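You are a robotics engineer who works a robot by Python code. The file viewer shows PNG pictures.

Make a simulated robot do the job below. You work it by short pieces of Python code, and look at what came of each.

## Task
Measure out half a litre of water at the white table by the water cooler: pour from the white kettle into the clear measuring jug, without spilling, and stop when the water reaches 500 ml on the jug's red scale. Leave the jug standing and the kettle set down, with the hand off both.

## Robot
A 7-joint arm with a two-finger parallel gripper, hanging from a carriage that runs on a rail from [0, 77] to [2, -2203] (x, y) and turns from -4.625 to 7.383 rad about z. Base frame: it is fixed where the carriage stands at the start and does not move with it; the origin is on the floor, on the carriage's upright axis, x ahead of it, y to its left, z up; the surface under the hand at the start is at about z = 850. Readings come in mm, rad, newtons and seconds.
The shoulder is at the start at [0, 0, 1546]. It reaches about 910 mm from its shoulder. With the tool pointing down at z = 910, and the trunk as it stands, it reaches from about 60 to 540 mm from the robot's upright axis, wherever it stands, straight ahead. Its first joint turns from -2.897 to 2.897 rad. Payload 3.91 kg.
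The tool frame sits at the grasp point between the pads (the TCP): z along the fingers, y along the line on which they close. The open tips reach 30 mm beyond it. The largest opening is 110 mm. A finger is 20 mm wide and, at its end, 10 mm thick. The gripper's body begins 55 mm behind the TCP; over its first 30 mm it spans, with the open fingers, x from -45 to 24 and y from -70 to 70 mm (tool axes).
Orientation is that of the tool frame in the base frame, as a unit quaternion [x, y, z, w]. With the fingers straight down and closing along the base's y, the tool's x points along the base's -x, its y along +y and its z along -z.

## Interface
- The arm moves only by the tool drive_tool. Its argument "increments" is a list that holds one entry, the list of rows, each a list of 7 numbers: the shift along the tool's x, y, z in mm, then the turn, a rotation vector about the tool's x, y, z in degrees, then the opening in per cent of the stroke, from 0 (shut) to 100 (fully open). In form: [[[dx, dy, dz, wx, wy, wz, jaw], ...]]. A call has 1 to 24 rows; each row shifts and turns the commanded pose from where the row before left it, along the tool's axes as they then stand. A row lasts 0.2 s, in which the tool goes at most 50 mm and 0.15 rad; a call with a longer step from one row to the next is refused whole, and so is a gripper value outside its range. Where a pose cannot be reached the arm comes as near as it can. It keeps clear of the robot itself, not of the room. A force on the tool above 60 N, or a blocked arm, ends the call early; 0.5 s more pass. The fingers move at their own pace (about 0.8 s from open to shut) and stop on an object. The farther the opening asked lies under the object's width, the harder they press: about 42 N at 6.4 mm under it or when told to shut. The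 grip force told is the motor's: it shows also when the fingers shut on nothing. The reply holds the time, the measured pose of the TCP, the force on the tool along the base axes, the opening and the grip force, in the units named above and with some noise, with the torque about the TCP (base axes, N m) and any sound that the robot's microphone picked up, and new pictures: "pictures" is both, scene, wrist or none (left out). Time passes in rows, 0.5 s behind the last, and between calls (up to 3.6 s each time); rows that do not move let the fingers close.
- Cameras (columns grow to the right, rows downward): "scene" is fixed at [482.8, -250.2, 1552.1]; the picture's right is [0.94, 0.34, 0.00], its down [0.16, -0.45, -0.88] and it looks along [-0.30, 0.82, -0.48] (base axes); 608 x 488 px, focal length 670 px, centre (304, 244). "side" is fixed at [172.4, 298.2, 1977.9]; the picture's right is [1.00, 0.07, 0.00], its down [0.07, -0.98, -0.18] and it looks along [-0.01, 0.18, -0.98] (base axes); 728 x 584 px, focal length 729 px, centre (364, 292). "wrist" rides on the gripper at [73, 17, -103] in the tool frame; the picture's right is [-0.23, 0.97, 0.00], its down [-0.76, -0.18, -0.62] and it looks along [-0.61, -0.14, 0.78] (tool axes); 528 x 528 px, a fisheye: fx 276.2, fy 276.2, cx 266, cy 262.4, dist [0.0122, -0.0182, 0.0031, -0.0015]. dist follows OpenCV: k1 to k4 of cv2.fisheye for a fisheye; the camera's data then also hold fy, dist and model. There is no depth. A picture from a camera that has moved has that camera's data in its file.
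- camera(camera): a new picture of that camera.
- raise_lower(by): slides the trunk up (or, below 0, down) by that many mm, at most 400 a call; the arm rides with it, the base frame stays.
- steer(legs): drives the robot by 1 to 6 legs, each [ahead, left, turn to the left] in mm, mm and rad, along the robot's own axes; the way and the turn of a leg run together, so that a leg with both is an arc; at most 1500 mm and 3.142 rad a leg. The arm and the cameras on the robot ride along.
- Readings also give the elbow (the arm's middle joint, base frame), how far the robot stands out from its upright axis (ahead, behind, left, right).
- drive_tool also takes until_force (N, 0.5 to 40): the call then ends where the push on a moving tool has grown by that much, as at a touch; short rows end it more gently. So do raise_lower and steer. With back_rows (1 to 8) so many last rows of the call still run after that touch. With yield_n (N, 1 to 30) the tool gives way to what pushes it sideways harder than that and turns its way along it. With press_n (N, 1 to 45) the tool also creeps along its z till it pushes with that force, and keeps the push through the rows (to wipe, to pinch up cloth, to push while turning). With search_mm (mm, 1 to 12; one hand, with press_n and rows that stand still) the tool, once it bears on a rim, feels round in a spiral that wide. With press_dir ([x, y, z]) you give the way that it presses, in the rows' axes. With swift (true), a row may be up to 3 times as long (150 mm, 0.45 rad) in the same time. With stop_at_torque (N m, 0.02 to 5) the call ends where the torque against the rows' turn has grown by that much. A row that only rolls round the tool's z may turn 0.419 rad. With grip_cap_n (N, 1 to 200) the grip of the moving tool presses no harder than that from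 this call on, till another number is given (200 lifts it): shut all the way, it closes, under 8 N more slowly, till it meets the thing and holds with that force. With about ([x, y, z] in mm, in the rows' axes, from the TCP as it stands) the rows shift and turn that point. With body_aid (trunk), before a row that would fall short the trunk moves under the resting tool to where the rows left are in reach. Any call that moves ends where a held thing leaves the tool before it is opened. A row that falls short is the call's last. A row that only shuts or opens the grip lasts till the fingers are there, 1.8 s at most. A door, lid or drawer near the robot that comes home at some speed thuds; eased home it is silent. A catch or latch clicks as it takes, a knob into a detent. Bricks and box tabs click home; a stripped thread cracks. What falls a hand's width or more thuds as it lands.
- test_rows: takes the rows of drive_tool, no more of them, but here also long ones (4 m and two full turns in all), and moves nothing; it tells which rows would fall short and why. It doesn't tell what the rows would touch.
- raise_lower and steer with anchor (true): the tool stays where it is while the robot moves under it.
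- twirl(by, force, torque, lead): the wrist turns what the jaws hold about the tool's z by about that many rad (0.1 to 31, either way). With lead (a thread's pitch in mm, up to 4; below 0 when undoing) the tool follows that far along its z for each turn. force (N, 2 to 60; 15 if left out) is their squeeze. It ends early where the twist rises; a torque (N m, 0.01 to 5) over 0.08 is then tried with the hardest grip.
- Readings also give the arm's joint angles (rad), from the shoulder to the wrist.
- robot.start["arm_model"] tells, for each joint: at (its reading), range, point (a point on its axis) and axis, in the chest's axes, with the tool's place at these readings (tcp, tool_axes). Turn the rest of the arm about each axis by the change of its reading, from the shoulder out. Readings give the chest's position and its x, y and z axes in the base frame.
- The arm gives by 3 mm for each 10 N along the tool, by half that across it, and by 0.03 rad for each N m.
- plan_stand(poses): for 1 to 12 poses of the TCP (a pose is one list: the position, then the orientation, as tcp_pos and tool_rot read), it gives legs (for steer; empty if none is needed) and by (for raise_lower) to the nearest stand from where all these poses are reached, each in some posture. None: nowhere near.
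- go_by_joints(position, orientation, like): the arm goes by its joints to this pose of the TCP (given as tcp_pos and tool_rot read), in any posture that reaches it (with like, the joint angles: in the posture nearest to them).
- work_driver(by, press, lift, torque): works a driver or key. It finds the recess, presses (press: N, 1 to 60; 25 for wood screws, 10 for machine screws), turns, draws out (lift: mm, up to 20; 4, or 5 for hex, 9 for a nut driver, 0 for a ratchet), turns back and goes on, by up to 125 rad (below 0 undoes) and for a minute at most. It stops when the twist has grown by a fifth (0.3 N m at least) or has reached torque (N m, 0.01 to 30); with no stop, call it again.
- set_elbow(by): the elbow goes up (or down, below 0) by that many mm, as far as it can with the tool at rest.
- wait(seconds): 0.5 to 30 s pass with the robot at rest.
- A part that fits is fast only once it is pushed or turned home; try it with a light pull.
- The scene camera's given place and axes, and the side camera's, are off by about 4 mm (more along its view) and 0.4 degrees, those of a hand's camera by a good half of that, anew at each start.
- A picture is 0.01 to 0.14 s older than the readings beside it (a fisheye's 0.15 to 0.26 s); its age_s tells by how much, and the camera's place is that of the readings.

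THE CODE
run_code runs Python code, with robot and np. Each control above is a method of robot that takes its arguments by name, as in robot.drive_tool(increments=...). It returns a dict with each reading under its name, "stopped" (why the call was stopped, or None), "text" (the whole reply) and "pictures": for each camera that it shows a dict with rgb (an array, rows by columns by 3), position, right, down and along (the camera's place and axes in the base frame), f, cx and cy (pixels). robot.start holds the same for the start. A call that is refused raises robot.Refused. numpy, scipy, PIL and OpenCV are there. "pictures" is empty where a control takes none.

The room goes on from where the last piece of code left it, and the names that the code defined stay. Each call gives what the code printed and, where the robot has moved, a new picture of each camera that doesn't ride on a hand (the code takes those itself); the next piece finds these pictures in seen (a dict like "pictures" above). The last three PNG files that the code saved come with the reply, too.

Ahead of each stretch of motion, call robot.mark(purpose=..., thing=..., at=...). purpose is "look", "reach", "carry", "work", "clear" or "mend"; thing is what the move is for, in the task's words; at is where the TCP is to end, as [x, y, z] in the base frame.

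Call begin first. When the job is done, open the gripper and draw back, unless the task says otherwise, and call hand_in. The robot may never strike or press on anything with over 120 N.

Request:
begin()

```text
The code runs in /workdir/runs/start0.
time_s: 0.0
tcp_pos: [-151.2, 615.0, 1261.2]
tool_rot: [-0.001, 1.0, 0.0, 0.0]
wrist_force: [-0.3, -1.1, 0.1]
torque: [0.0, 0.02, 0.03]
width: 109.9
finger_force: 0.1
joint angles: [-2.344, 1.368, 1.473, 1.08, -1.346, -1.562, 1.272]
elbow: [-218.2, 273.9, 1474.6]
trunk travel left (down, up): [-469.0, 111.0]
robot x, y, heading: [-2.0, 0.7, 0.001]
stands out: [313.0, 291.0, 686.0, 100.0]
chest position: [-0.3, 1.0, 1546.9]
chest axes: [[1.0, 0.0, 0.0], [0.0, 1.0, 0.0], [0.0, 0.0, 1.0]]
at 0 s; pictures: scene, side
```

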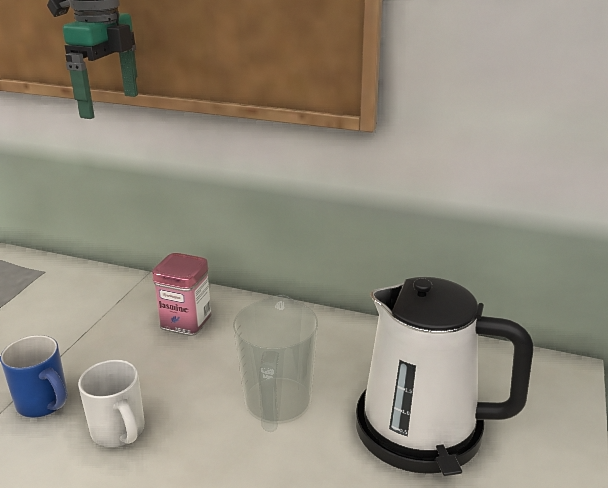

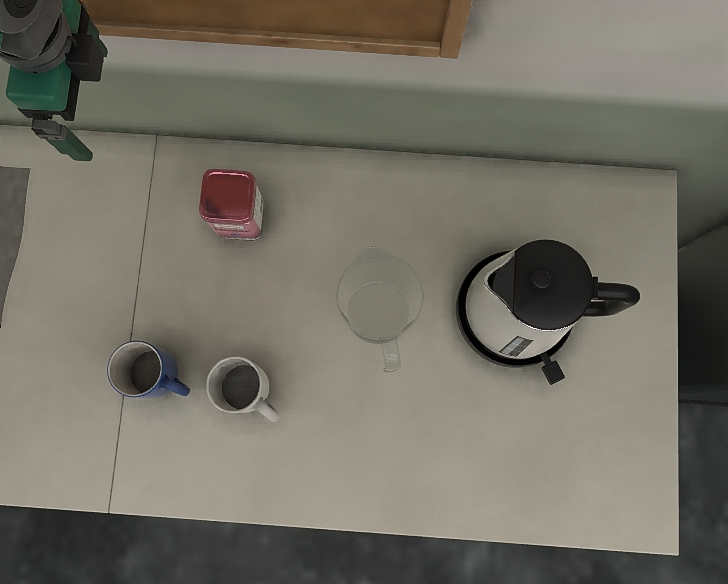

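```python
import numpy as np, cv2
from PIL import Image
print({k:v for k,v in robot.start.items() if k not in('pictures',)})
P={}
for c in ['scene','side','wrist']:
    r=robot.camera(camera=c); p=r['pictures'][c]; P[c]=p
    print(c,{k:v for k,v in p.items() if k!='rgb'})
def crop(p,box,s,name):
    im=Image.fromarray(p['rgb'] if isinstance(p,dict) else p).crop(box); im=im.resize((int(im.width*s),int(im.height*s)),Image.BICUBIC); im.save(name)
crop(P['scene'],(210,260,560,488),4,'a.png')
crop(P['side'],(320,220,660,400),4,'b.png')
crop(P['wrist'],(0,0,528,528),2,'c.png')
```

```text
{'stopped': None, 'text': 'time_s: 0.0\ntcp_pos: [-151.2, 615.0, 1261.2]\ntool_rot: [-0.001, 1.0, 0.0, 0.0]\nwrist_force: [-0.3, -1.1, 0.1]\ntorque: [0.0, 0.02, 0.03]\nwidth: 109.9\nfinger_force: 0.1\njoint angles: [-2.344, 1.368, 1.473, 1.08, -1.346, -1.562, 1.272]\nelbow: [-218.2, 273.9, 1474.6]\ntrunk travel left (down, up): [-469.0, 111.0]\nrobot x, y, heading: [-2.0, 0.7, 0.001]\nstands out: [313.0, 291.0, 686.0, 100.0]\nchest position: [-0.3, 1.0, 1546.9]\nchest axes: [[1.0, 0.0, 0.0], [0.0, 1.0, 0.0], [0.0, 0.0, 1.0]]', 'time_s': 0.0, 'tcp_pos': [-151.2, 615.0, 1261.2], 'tool_rot': [-0.001, 1.0, 0.0, 0.0], 'wrist_force': [-0.3, -1.1, 0.1], 'torque': [0.0, 0.02, 0.03], 'width': 109.9, 'finger_force': 0.1, 'joint angles': [-2.344, 1.368, 1.473, 1.08, -1.346, -1.562, 1.272], 'elbow': [-218.2, 273.9, 1474.6], 'trunk travel left (down, up)': [-469.0, 111.0], 'robot x, y, heading': [-2.0, 0.7, 0.001], 'stands out': [313.0, 291.0, 686.0, 100.0], 'chest position': [-0.3, 1.0, 1546.9], 'chest axes': [[1.0, 0.0, 0.0], [0.0, 1.0, 0.0], [0.0, 0.0, 1.0]], 'arm_model': {'at': [-2.3438, 1.36747, 1.47236, 1.07966, -1.34547, -1.5612, 1.27217], 'range': [[-2.86234, 2.86234], [-1.15192, 2.16421], [-2.56563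, 2.56563], [0.03491, 2.56563], [-2.86234, 2.86234], [-2.00713, 2.00713], [-3.00197, 3.00197]], 'point': [[0.0, 0.0, 102.8], [0.0, 0.0, 0.0], [-73.0, 74.8, -21.5], [-217.0, 275.9, -68.2], [-219.6, 391.9, -77.7], [-150.9, 615.8, -80.1], [-150.9, 615.7, -150.1]], 'axis': [[0.0, 0.0, -1.0], [0.7158, 0.6983, 0.0], [-0.6839, 0.7011, -0.2019], [0.2106, -0.0752, -0.9747], [0.2934, 0.9559, -0.0104], [0.956, -0.2934, 0.0], [-0.0002, -0.0007, -1.0]], 'slides': [False, False, False, False, False, False, False], 'tcp': [-151.0, 615.6, -285.1], 'tool_axes': [[-1.0, -0.0008, 0.0002], [-0.0008, 1.0, -0.0007], [-0.0002, -0.0007, -1.0]]}}
scene {'position': array([ 482.8, -250.2, 1552.1]), 'right': array([0.9403, 0.3403, 0.    ]), 'down': array([ 0.1643, -0.454 , -0.8757]), 'along': array([-0.298 ,  0.8235, -0.4828]), 'f': 670.4, 'cx': 304.0, 'cy': 244.0, 'age_s': 0.039}
side {'position': array([ 172.4,  298.2, 1977.9]), 'right': array([0.9977, 0.0685, 0.    ]), 'down': array([ 0.0674, -0.9818, -0.1774]), 'along': array([-0.0121,  0.177 , -0.9841]), 'f': 728.8, 'cx': 364.0, 'cy': 292.0, 'age_s': 0.035}
wrist {'position': array([-223.7,  631. , 1363.5]), 'right': array([ 0.2261,  0.9741, -0.0018]), 'down': array([ 0.7623, -0.1758,  0.6229]), 'along': array([ 0.6065, -0.1422, -0.7824]), 'f': 276.2, 'cx': 266.0, 'cy': 262.4, 'fy': 276.2, 'dist': array([ 0.0122, -0.0182,  0.0031, -0.0015]), 'model': 'fisheye', 'age_s': 0.219}
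at 0 s; pictures: a.png, b.png, c.png
```

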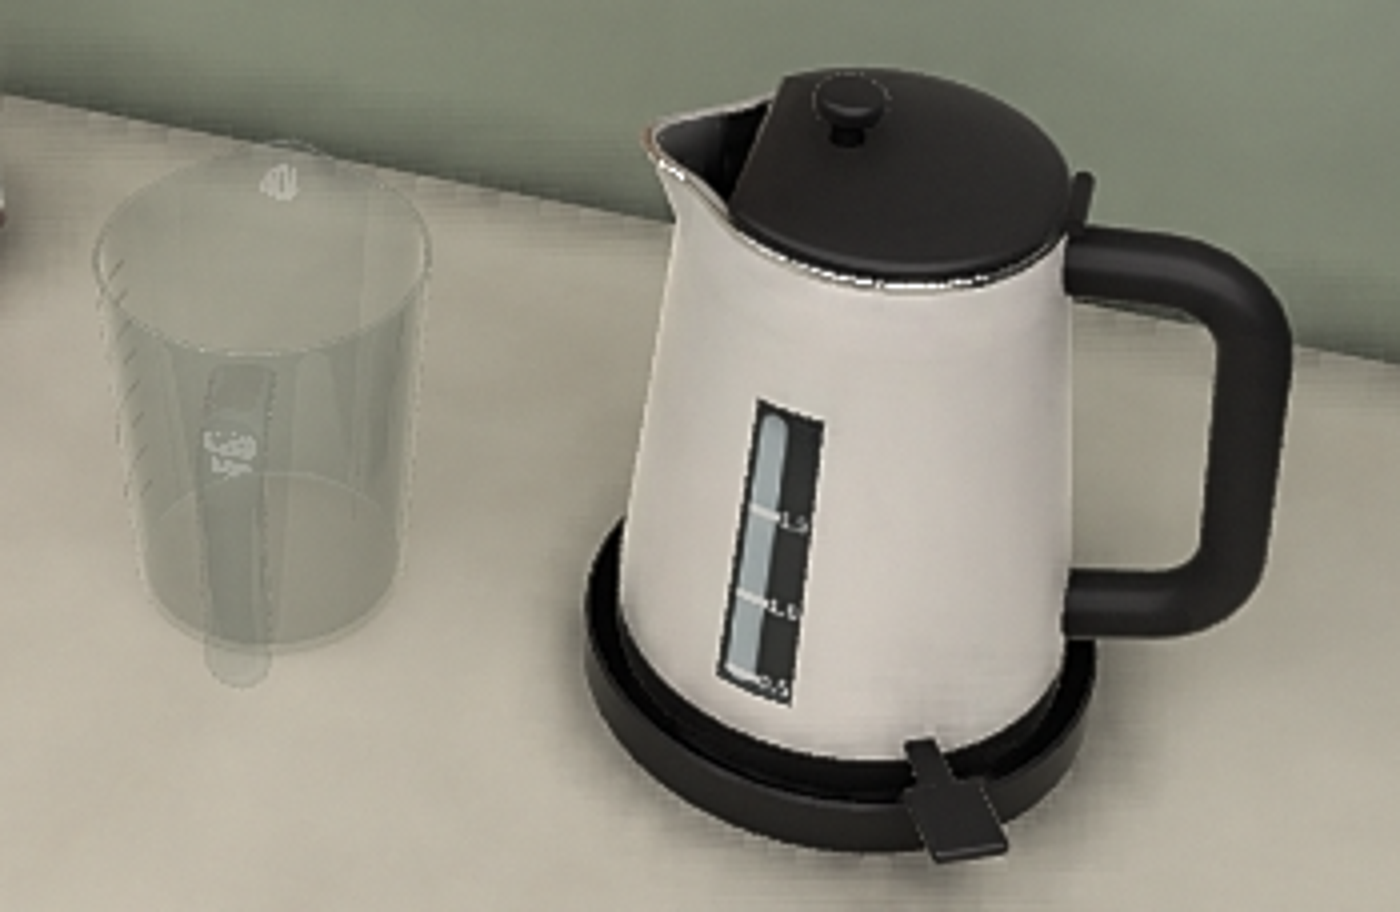

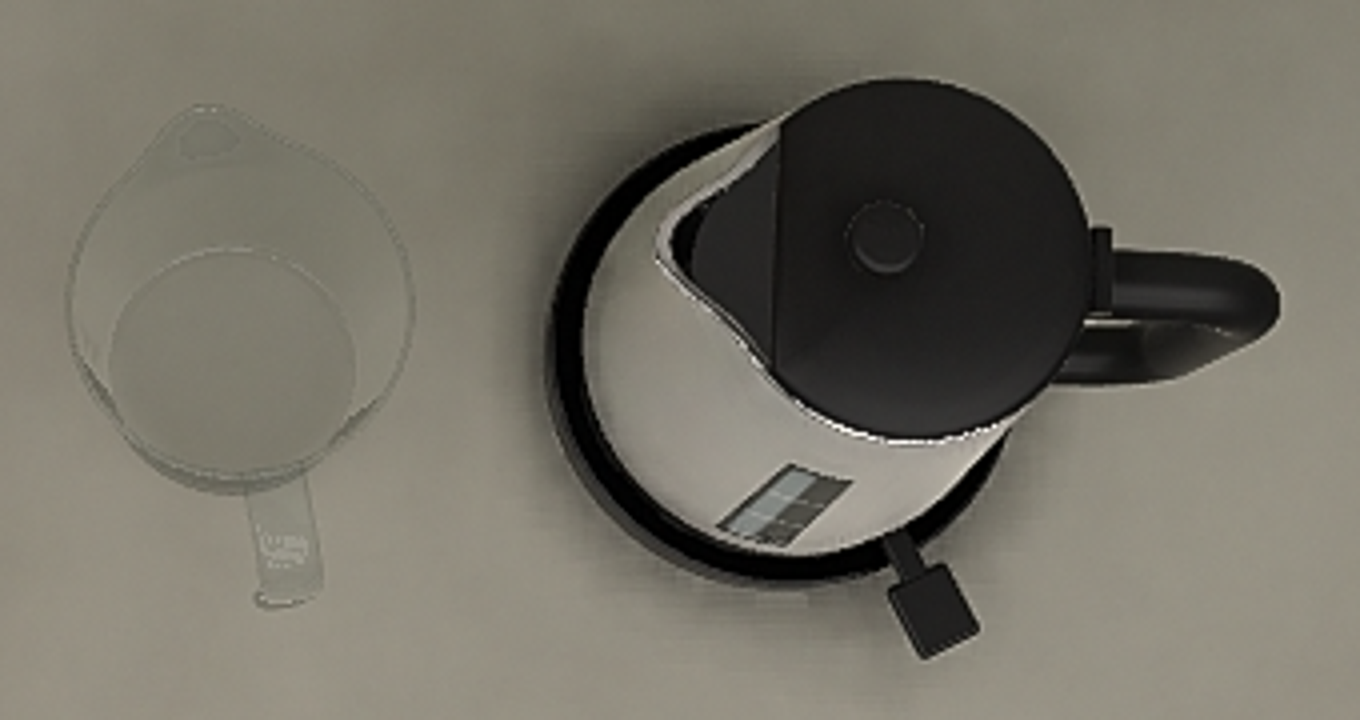

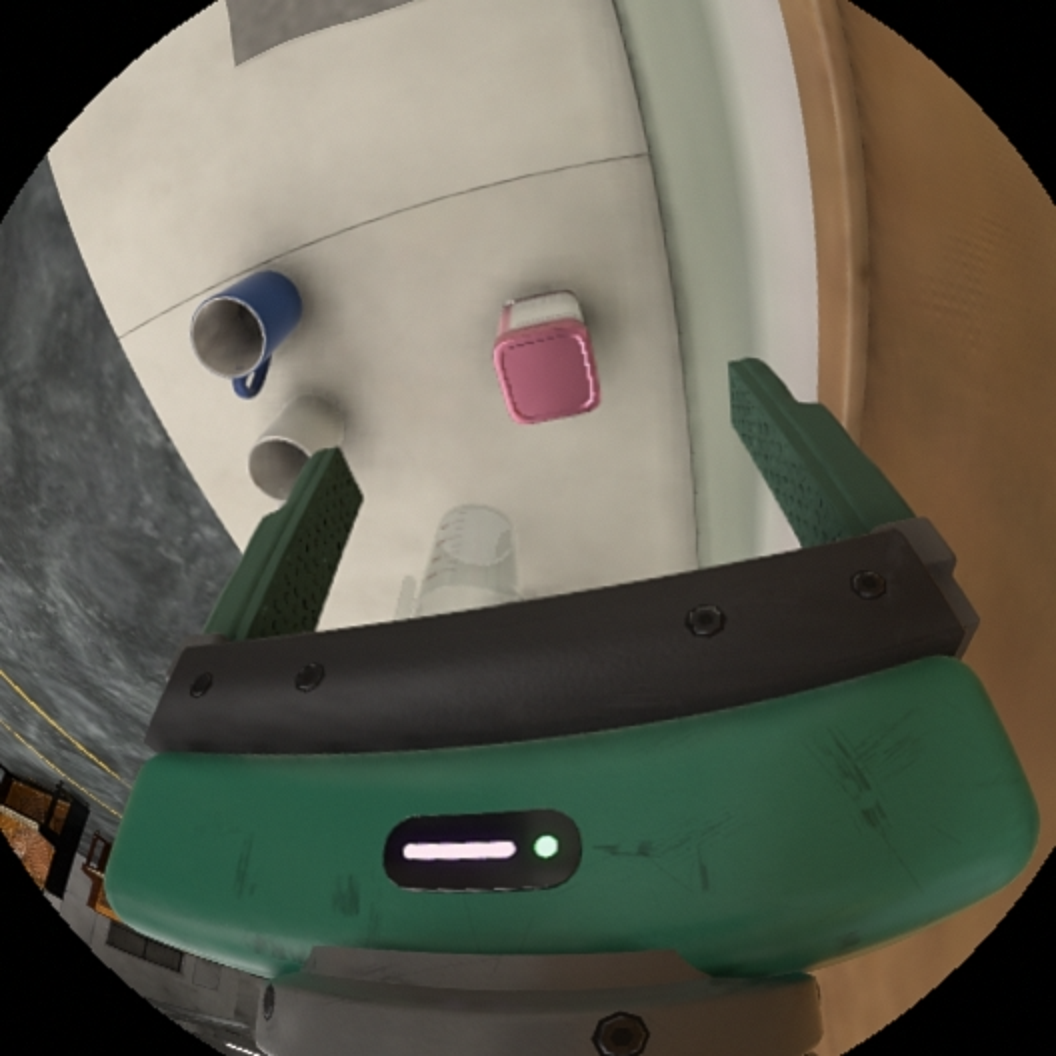

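```python
def avg(c,n=12):
    a=[];
    for i in range(n):
        r=robot.camera(camera=c); p=r['pictures'][c]; a.append(p['rgb'].astype(np.float32))
    p=dict(p); p['f32']=np.mean(a,0); p['rgb']=np.clip(p['f32']+.5,0,255).astype(np.uint8); p['sd']=np.std(a,0).mean(); p['t']=r.get('time_s')
    return p
A0={c:avg(c,16) for c in ['scene','side','wrist']}
print([(A0[c]['sd'],A0[c]['t']) for c in A0])
def crop2(p,box,s,name,lo=None,hi=None,grid=None):
    a=(p['f32'] if 'f32' in p else p['rgb'].astype(np.float32))[box[1]:box[3],box[0]:box[2]]
    a=cv2.resize(a,None,fx=s,fy=s,interpolation=cv2.INTER_CUBIC)
    if lo is None: lo,hi=np.percentile(a,.5),np.percentile(a,99.7)
    a=np.clip((a-lo)/(hi-lo)*255,0,255).astype(np.uint8)
    if name: Image.fromarray(a).save(name)
    return a
crop2(A0['scene'],(220,285,330,440),8,'a.png')
crop2(A0['side'],(325,235,435,385),8,'b.png')
crop2(A0['wrist'],(190,240,280,320),12,'c.png',80,220)
```

```text
[(np.float32(0.7887392), None), (np.float32(0.7284196), None), (np.float32(4.1555824), None)]
at 0 s; pictures: a.png, b.png, c.png
```

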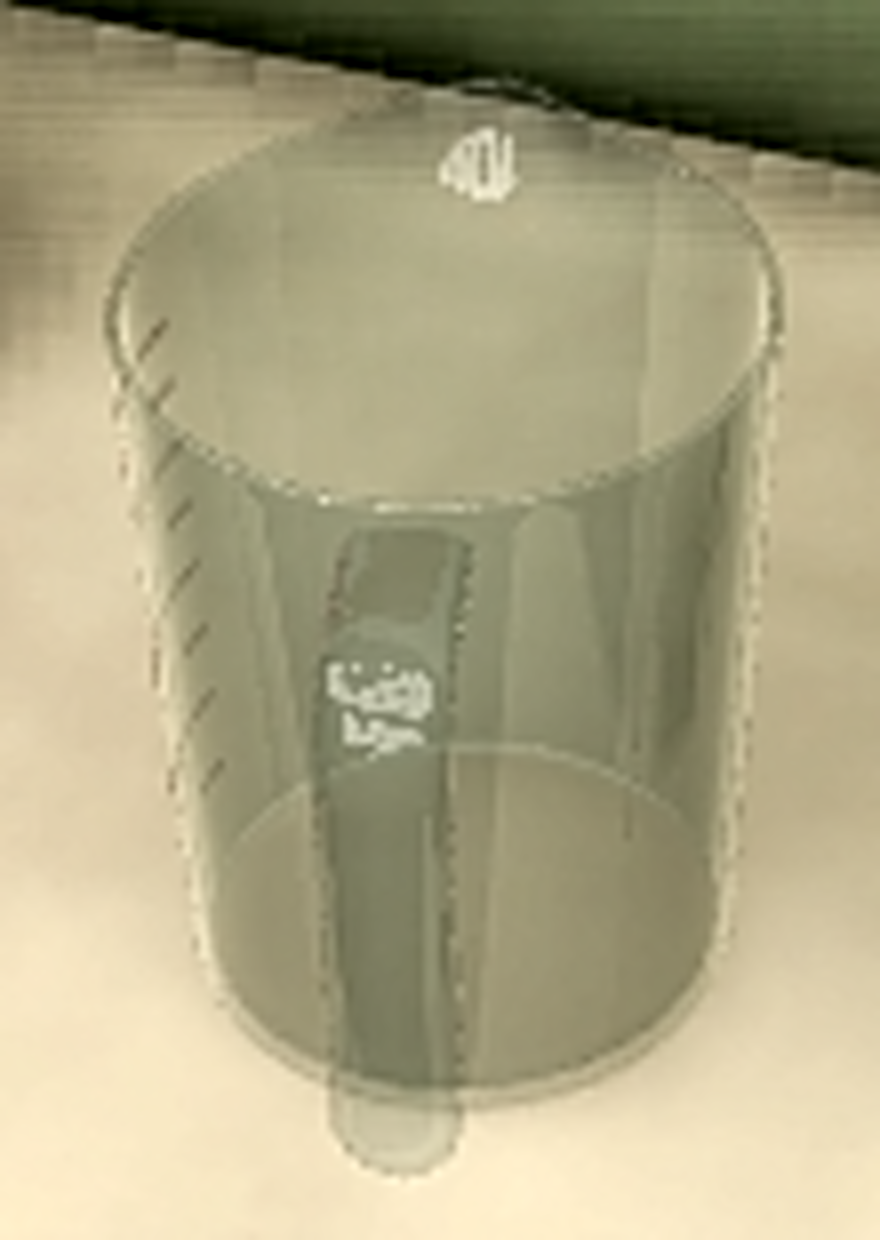

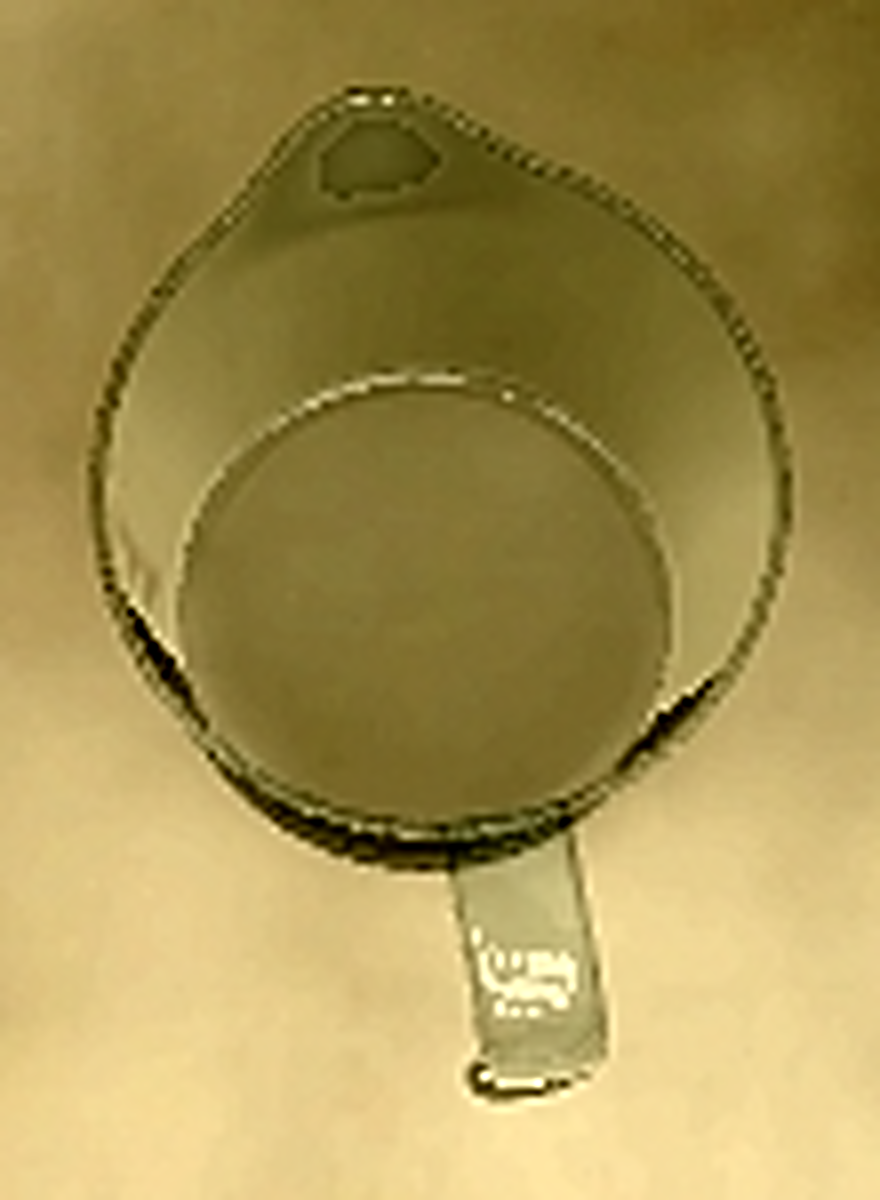

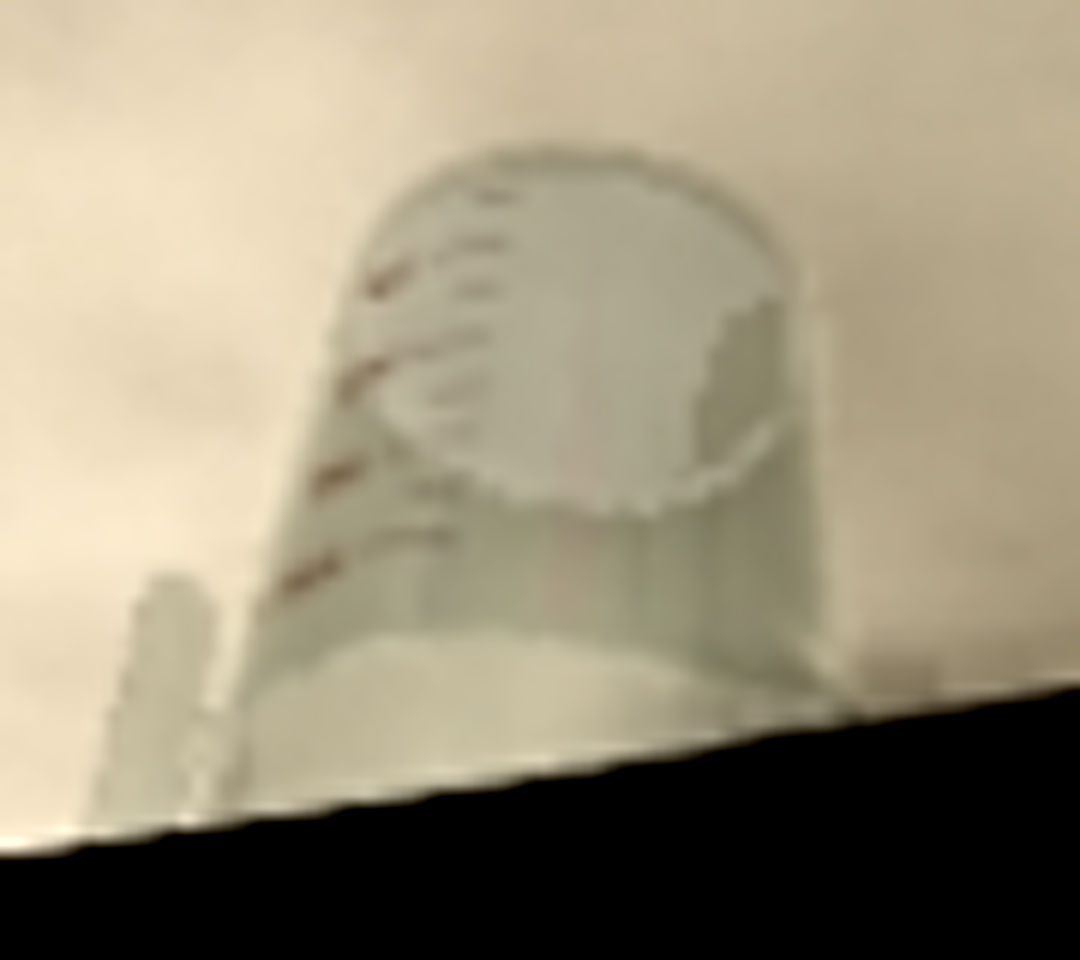

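```python
from scipy.optimize import least_squares
from scipy.spatial.transform import Rotation as Rot
def proj(p,X):
    X=np.atleast_2d(X).astype(float)-p['position']
    x,y,z=X@p['right'],X@p['down'],X@p['along']
    if p.get('model')=='fisheye':
        r=np.hypot(x,y); th=np.arctan2(r,z); k=p['dist']
        td=th*(1+k[0]*th**2+k[1]*th**4+k[2]*th**6+k[3]*th**8)
        return np.c_[p['cx']+p['f']*td*x/np.maximum(r,1e-9),p['cy']+p['f']*td*y/np.maximum(r,1e-9)]
    return np.c_[p['cx']+p['f']*x/z,p['cy']+p['f']*y/z]
def ray(p,uv):
    a,b=(uv[0]-p['cx'])/p['f'],(uv[1]-p['cy'])/p['f']
    if p.get('model')=='fisheye':
        td=np.hypot(a,b); th=td; k=p['dist']
        for i in range(20): th=td/(1+k[0]*th**2+k[1]*th**4+k[2]*th**6+k[3]*th**8)
        d=np.sin(th)*(a*p['right']+b*p['down'])/max(td,1e-9)+np.cos(th)*p['along']
    else: d=a*p['right']+b*p['down']+p['along']
    return d/np.linalg.norm(d)
def onz(p,uv,z):
    d=ray(p,uv); return p['position']+d*(z-p['position'][2])/d[2]
def tri(*obs):
    A=np.zeros((3,3)); b=np.zeros(3)
    for p,uv in obs:
        d=ray(p,uv); M=np.eye(3)-np.outer(d,d); A+=M; b+=M@p['position']
    X=np.linalg.solve(A,b)
    return X.round(1),[ (proj(p,X)[0]-uv).round(1) for p,uv in obs]
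S,D,W=A0['scene'],A0['side'],A0['wrist']
def cc(box0,s): return lambda u,v: np.array([box0[0]+(u+.5)/s-.5,box0[1]+(v+.5)/s-.5])
s1=cc((210,260),4); d1=cc((320,220),4)
print('knob',tri((S,s1(851,93)),(D,d1(886,235))))
print('spout',tri((S,s1(646,140)),(D,d1(657,250))))
print('switch corners',tri((S,s1(937,857)),(D,d1(923,660))),tri((S,s1(1008,849)),(D,d1(981,629))))
print('hinge',tri((S,s1(1086,174)),(D,d1(1103,229))))
s2=cc((220,285),8); d2=cc((325,235),8)
print('jug spout',tri((S,s2(497,80)),(D,d2(368,90))))
print('table corner',tri((S,(603,360)),(D,(677,170))))
print('seam', tri((S,(153,270)),(D,(157,135)),(W,(324,77))))
def circ(c,r,z,n=720):
    t=np.linspace(0,2*np.pi,n); return np.c_[c[0]+r*np.cos(t),c[1]+r*np.sin(t),np.full(n,z)]
def fitc(obs,x0):
    def f(x):
        o=[]
        for p,pts in obs:
            q=proj(p,circ(x[:2],x[3],x[2],3000)); c=proj(p,[x[0],x[1],x[2]])[0]
            for u in pts:
                d=np.linalg.norm(q-u,axis=1); i=d.argmin(); t=q[(i+1)%2999]-q[(i-1)%2999]; t/=np.linalg.norm(t)
                o.append((u-q[i])@[t[1],-t[0]])
        return o
    r=least_squares(f,x0,diff_step=1e-4); return r.x.round(1),np.round(r.fun,1)
print('jug rim',fitc([(S,[s2(*u) for u in [(108,320),(140,235),(200,178),(700,175),(760,245),(782,320),(730,425),(600,490),(430,510),(300,494),(180,435)]]),(D,[d2(*u) for u in [(90,480),(115,360),(170,275),(640,210),(740,310),(793,480),(770,620),(600,790),(440,835),(300,805),(110,600)]])],[190,470,1000,58]))
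print('jug inner bottom',fitc([(S,[s2(*u) for u in [(240,838),(300,785),(490,745),(600,765),(690,830),(722,920),(680,1005),(560,1075),(300,1058),(225,985)]]),(D,[d2(*u) for u in [(178,610),(215,480),(310,405),(430,380),(560,420),(645,510),(673,620),(650,720),(210,735)]])],[190,470,855,48]))
print('kettle rim',fitc([(S,[s1(*u) for u in [(780,258),(850,283),(920,290),(1000,280),(1050,252)]]),(D,[d1(*u) for u in [(800,408),(860,437),(920,444),(990,430),(1040,395)]])],[420,500,1080,58]))
print('kettle lid',fitc([(S,[s1(*u) for u in [(790,77),(870,68),(960,84),(1040,130),(1070,190),(1040,245),(920,277),(820,264),(750,235)]]),(D,[d1(*u) for u in [(790,115),(900,78),(1000,107),(1070,180),(1090,280),(1040,385),(920,438),(800,398)]])],[420,500,1080,58]))
print('base top rim',fitc([(S,[s1(*u) for u in [(615,522),(586,600),(620,695),(720,768),(860,802),(1040,755),(1090,690)]]),(D,[d1(*u) for u in [(740,124),(640,170),(570,260),(552,360),(590,470),(680,555),(800,583),(960,520)]])],[420,500,880,90]))
```

```text
knob (array([ 378.2,  489.2, 1092.4]), [array([ 0.8, -0.2]), array([-0.8,  0.2])])
spout (array([ 312.5,  486. , 1061.7]), [array([ 0.7, -0.2]), array([-0.6,  0.2])])
switch corners (array([444.3, 373.6, 890.9]), [array([-0.1, -0. ]), array([ 0.2, -0. ])]) (array([465.3, 386.4, 889.2]), [array([ 0.4, -0.1]), array([-0.2,  0.1])])
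hinge (array([ 452.8,  500.9, 1070.6]), [array([ 0.2, -0.1]), array([-0.1,  0. ])])
jug spout (array([163.2, 539.4, 995.8]), [array([ 1.3, -0.2]), array([-1.3,  0.5])])
table corner (array([647.7, 733.6, 856.5]), [array([ 0.4, -0.1]), array([-0.3,  0.1])])
seam (array([-199.6,  734. ,  852.5]), [array([-1.1,  0.7]), array([-2.1,  1.8]), array([3.4, 2.3])])
jug rim (array([180.8, 471. , 994.5,  59.9]), array([-1.6, -1.2, -1.3,  0.6,  2.1,  1.6, -0.1, -0.2, -0. , -0.5, -0.5,
        0.7,  0.4,  0.6, -0.7, -1.2, -1.3, -1.2,  0.9,  0.5,  0.8,  1. ]))
jug inner bottom (array([181. , 469.1, 854.9,  48.4]), array([-0.6, -0.6,  0.4,  0.2,  0.6,  0.4,  0.5,  0.4, -0.8, -0.8,  0.8,
       -0.4,  0.1,  0. , -0.3, -0.7, -0.6, -0. ,  1.4]))
kettle rim (array([ 392.9,  487. , 1062. ,   58.3]), array([-0.1, -0.1,  0.1, -0.1,  0.2, -0.1,  0.1,  0.4, -0.2, -0.2]))
kettle lid (array([ 391.1,  488.8, 1066.5,   58.9]), array([-0.7, -1. , -0.9, -0. ,  0.7, -0.1, -0.4, -0.8, -1.6,  1. ,  0.4,
        0.1, -0.5, -0.3,  0.4,  0.4,  1.1]))
base top rim (array([392. , 488.1, 876.3,  89.6]), array([-0.6, -0.9, -1.4, -0.5,  0.1,  0.4,  0.2, -0.5,  0.5,  0.7,  0.4,
        1. ,  0.7,  0.8, -1. ]))
at 0 s; pictures: none, as the robot has not moved
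```

```python
def adj(p,w,t=(0,0,0)):
    q=dict(p); R=Rot.from_rotvec(w)
    for k in('right','down','along'): q[k]=R.apply(p[k])
    q['position']=p['position']+np.array(t); return q
S2=dict(S); D2=dict(D); S2['cx']=S['cx']-0.8; D2['cx']=D['cx']+0.8;D2['cy']=D['cy']-0.25
jr_s=[s2(*u) for u in [(108,320),(140,235),(200,178),(700,175),(760,245),(782,320),(730,425),(600,490),(430,510),(300,494),(180,435)]]
jr_d=[d2(*u) for u in [(90,480),(115,360),(170,275),(640,210),(740,310),(793,480),(770,620),(600,790),(440,835),(300,805),(110,600)]]
jb_s=[s2(*u) for u in [(240,838),(300,785),(490,745),(600,765),(690,830),(722,920),(680,1005),(560,1075),(300,1058),(225,985)]]
jb_d=[d2(*u) for u in [(178,610),(215,480),(310,405),(430,380),(560,420),(645,510),(673,620),(650,720),(210,735)]]
rim=fitc([(S2,jr_s),(D2,jr_d)],[190,470,1000,58]); bot=fitc([(S2,jb_s),(D2,jb_d)],[190,470,855,48]); print(rim,bot)
rim=rim[0]; bot=bot[0]
jc=(rim[:2]+bot[:2])/2
def jr(z): return bot[3]+(rim[3]-1.5-bot[3])*(z-bot[2])/(rim[2]-bot[2])
def jvol(z): 
    a,b=jr(bot[2]),jr(z); return np.pi*(z-bot[2])/3*(a*a+a*b+b*b)/1000
ticks=[(212,775),(205,705),(195,638),(186,576),(179,513),(170,453),(163,392),(153,338)]
for t in ticks:
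    d=ray(S2,s2(*t)); ts=np.arange(800,1200,.1); X=S2['position']+ts[:,None]*d
    e=np.hypot(*(X[:,:2]-jc).T)-jr(X[:,2])-2
    i=np.where(np.diff(np.sign(e)))[0]
    print([(X[j].round(1),round(np.degrees(np.arctan2(X[j,1]-jc[1],X[j,0]-jc[0]))),round(jvol(X[j,2]))) for j in i])
w2=cc((190,240),12)
for t in [(497,196),(485,244),(477,290),(467,340),(460,385),(450,432),(437,488),(425,537)]:
    d=ray(W,w2(*t)); ts=np.arange(400,800,.1); X=W['position']+ts[:,None]*d
    e=np.hypot(*(X[:,:2]-jc).T)-jr(X[:,2])-2
    i=np.where(np.diff(np.sign(e)))[0]
    print([(X[j].round(1),round(np.degrees(np.arctan2(X[j,1]-jc[1],X[j,0]-jc[0]))),round(jvol(X[j,2]))) for j in i[:1]])
crop2(S,(460,290,550,440),8,'a.png',0,200)
crop2(D,(560,260,660,340),10,'b.png',0,160)
crop2(S,(360,270,450,445),7,'c.png',0,240)
```

```text
(array([180.5, 471.2, 994.1,  59.9]), array([-0.6, -0.5, -0.8,  0.1,  1.3,  0.7, -0.6, -0.3,  0.1, -0.1,  0.2,
        0.2,  0. ,  0.4, -0. , -0.5, -0.6, -0.8,  0.8,  0.1,  0.3,  0.4])) (array([180.7, 469.6, 854.2,  48.4]), array([-0. , -0.2,  0.2, -0.2, -0.2, -0.5, -0.1,  0.1, -0.3, -0. ,  0.1,
       -0.7,  0.1,  0.5,  0.4,  0.1,  0. ,  0.3,  0.5]))
[(array([151.8, 423.7, 915.7]), -122, 495), (array([129. , 470.3, 871.8]), -180, 133)]
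[(array([151.9, 422.2, 932.9]), -121, 650), (array([127.8, 471.2, 887.9]), 179, 260)]
[(array([151. , 421.5, 948.3]), -121, 793), (array([126.7, 470.9, 903.9]), 180, 394)]
[(array([150.3, 420.7, 962.4]), -121, 931), (array([125.6, 470.6, 918.6]), 180, 521)]
[(array([150.2, 419.6, 977. ]), -121, 1077), (array([124.6, 471.1, 932.7]), 179, 647)]
[(array([149.4, 419. , 990.1]), -121, 1214), (array([123.6, 470.8, 946.6]), 180, 777)]
[(array([ 149.3,  417.9, 1003.7]), -121, 1361), (array([122.7, 471.2, 959.9]), 179, 906)]
[(array([ 148. ,  417.8, 1014.8]), -122, 1484), (array([121.7, 470.2, 972.6]), -180, 1032)]
[(array([130.1, 465.2, 859.6]), -174, 40)]
[(array([128.9, 464.9, 875.9]), -174, 165)]
[(array([127.7, 465.4, 891.3]), -175, 288)]
[(array([126.6, 465.6, 907.1]), -175, 421)]
[(array([125.6, 466.2, 920.9]), -176, 541)]
[(array([124.6, 466.2, 934.6]), -176, 665)]
[(array([123.5, 466.1, 950.2]), -176, 812)]
[(array([122.6, 465.8, 963.3]), -175, 939)]
at 0 s; pictures: a.png, b.png, c.png
```

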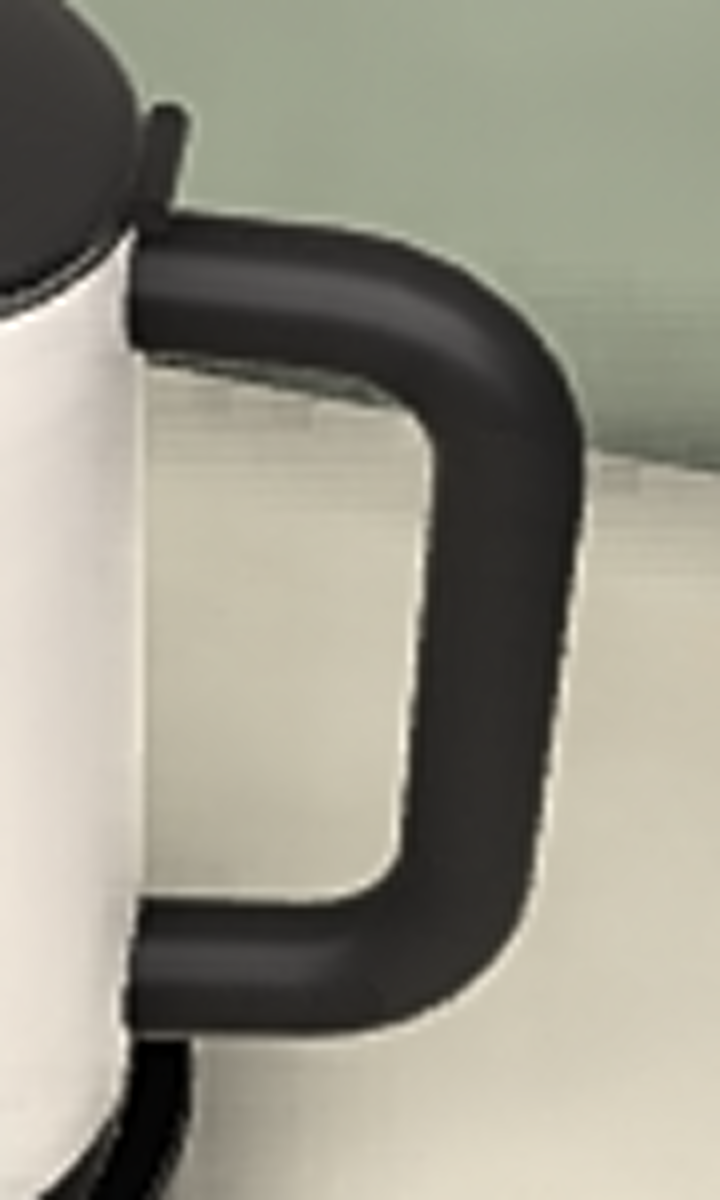

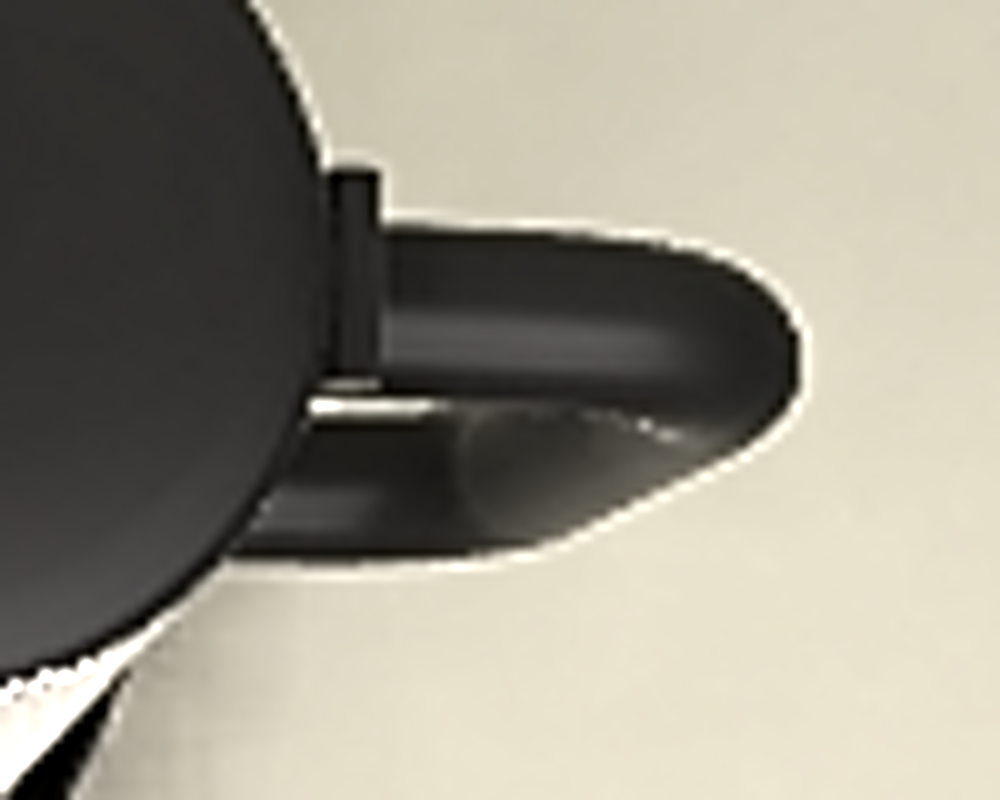

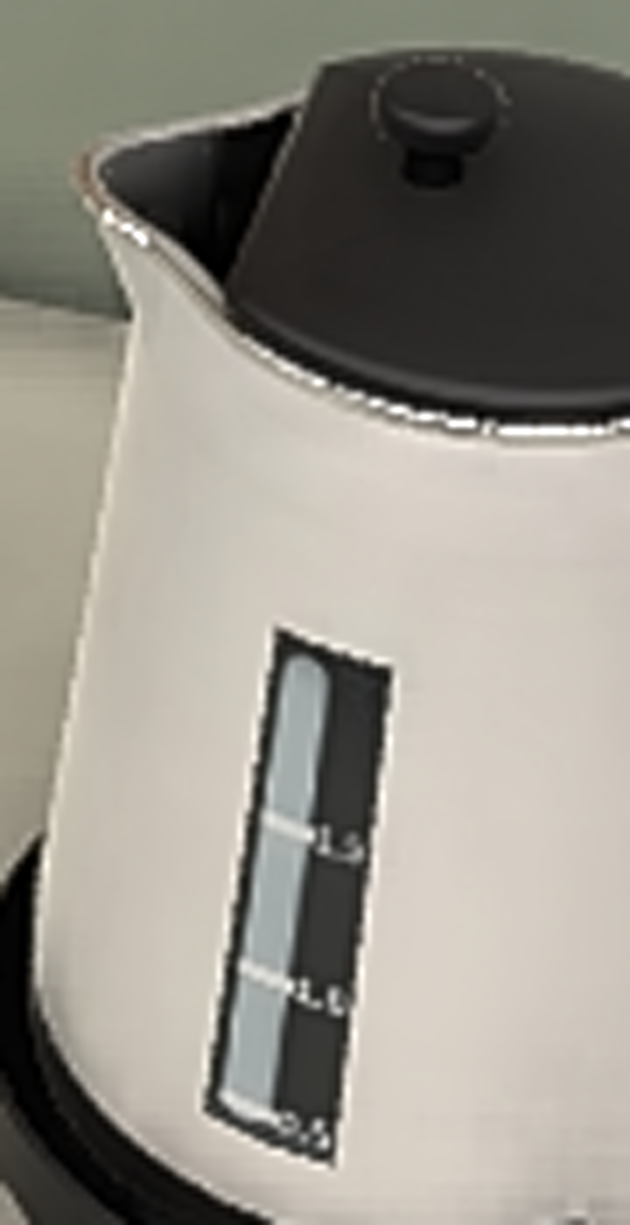

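```python
crop2(S,(35,0,155,130),8,'a.png',0,170)
crop2(D,(0,0,130,170),7,'b.png',0,170)
a=crop2(W,(70,200,200,340),6,None,0,130); b=crop2(W,(350,170,500,310),6,None,0,130)
Image.fromarray(np.hstack([a,b])).save('c.png')
kc=np.array([392.,488.5]); 
print('spout',tri((S2,s1(646,140)),(D2,d1(657,250))))
d3=cc((560,260),10); s3=cc((460,290),8)
print('hinge ends',onz(D2,d3(355,168),1069),onz(D2,d3(352,380),1069))
print('lid cut',onz(D2,d1(781,125),1068),onz(D2,d1(773,365),1068))
print('topbar',[onz(D2,d3(*u),1048).round(1) for u in [(400,224),(400,396),(560,230),(560,400),(803,360)]])
yaw=np.radians(1.7); n=np.array([-np.sin(yaw),np.cos(yaw),0])
def onplane(p,uv,X0=np.r_[kc,0],n=n):
    d=ray(p,uv); return p['position']+d*((X0-p['position'])@n)/(d@n)
for a,b in [((180,212),(170,352)),((330,225),(300,360)),((440,255),(370,380)),((530,325),(415,405)),((583,440),(433,450)),((570,600),(422,600)),((540,850),(402,830)),((490,960),(385,885)),((350,1034),(330,903)),((150,1030),(150,900))]:
    A_,B_=s3(*a),s3(*b); X=onplane(S2,(A_+B_)/2); print(X.round(1), round(np.linalg.norm(A_-B_)/670*((X-S2['position'])@S2['along']),1))
# body silhouette
for u in [(676,220),(660,320),(640,440),(622,560),(1066,300),(1070,450),(1071,560)]:
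    d=ray(S2,s1(*u)); t=((kc-S2['position'][:2])@d[:2])/(d[:2]@d[:2]); X=S2['position']+t*d; print(u,round(X[2],1),round(np.hypot(*(X[:2]-kc)),1))
```

```text
spout (array([ 312.6,  486. , 1061.4]), [array([-0.1, -0. ]), array([ 0.1, -0. ])])
hinge ends [ 452.09200314  501.59756488 1069.        ] [ 452.05688695  474.16718739 1069.        ]
lid cut [ 349.46396409  528.13391445 1068.        ] [ 349.43531081  450.18209148 1068.        ]
topbar [array([ 464.5,  499.3, 1048. ]), array([ 464.7,  476.6, 1048. ]), array([ 485.2,  499.9, 1048. ]), array([ 485.4,  477.4, 1048. ]), array([ 516.8,  484.9, 1048. ])]
[ 458.5  490.5 1044.9] 22.6
[ 480.   491.1 1047.7] 22.1
[ 494.1  491.5 1046. ] 22.8
[ 505.4  491.9 1039.3] 22.3
[ 512.9  492.1 1025.3] 24.0
[515.7 492.2 994.7] 24.0
[519.3 492.3 944.9] 23.3
[516.6 492.2 926. ] 21.8
[502.7 491.8 911.7] 22.6
[472.  490.9 903.6] 22.5
(676, 220) 1040.1 66.4
(660, 320) 998.8 69.6
(640, 440) 946.8 73.9
(622, 560) 891.9 77.7
(1066, 300) 1027.9 61.9
(1070, 450) 968.4 70.5
(1071, 560) 922.5 76.5
at 0 s; pictures: a.png, b.png, c.png
```

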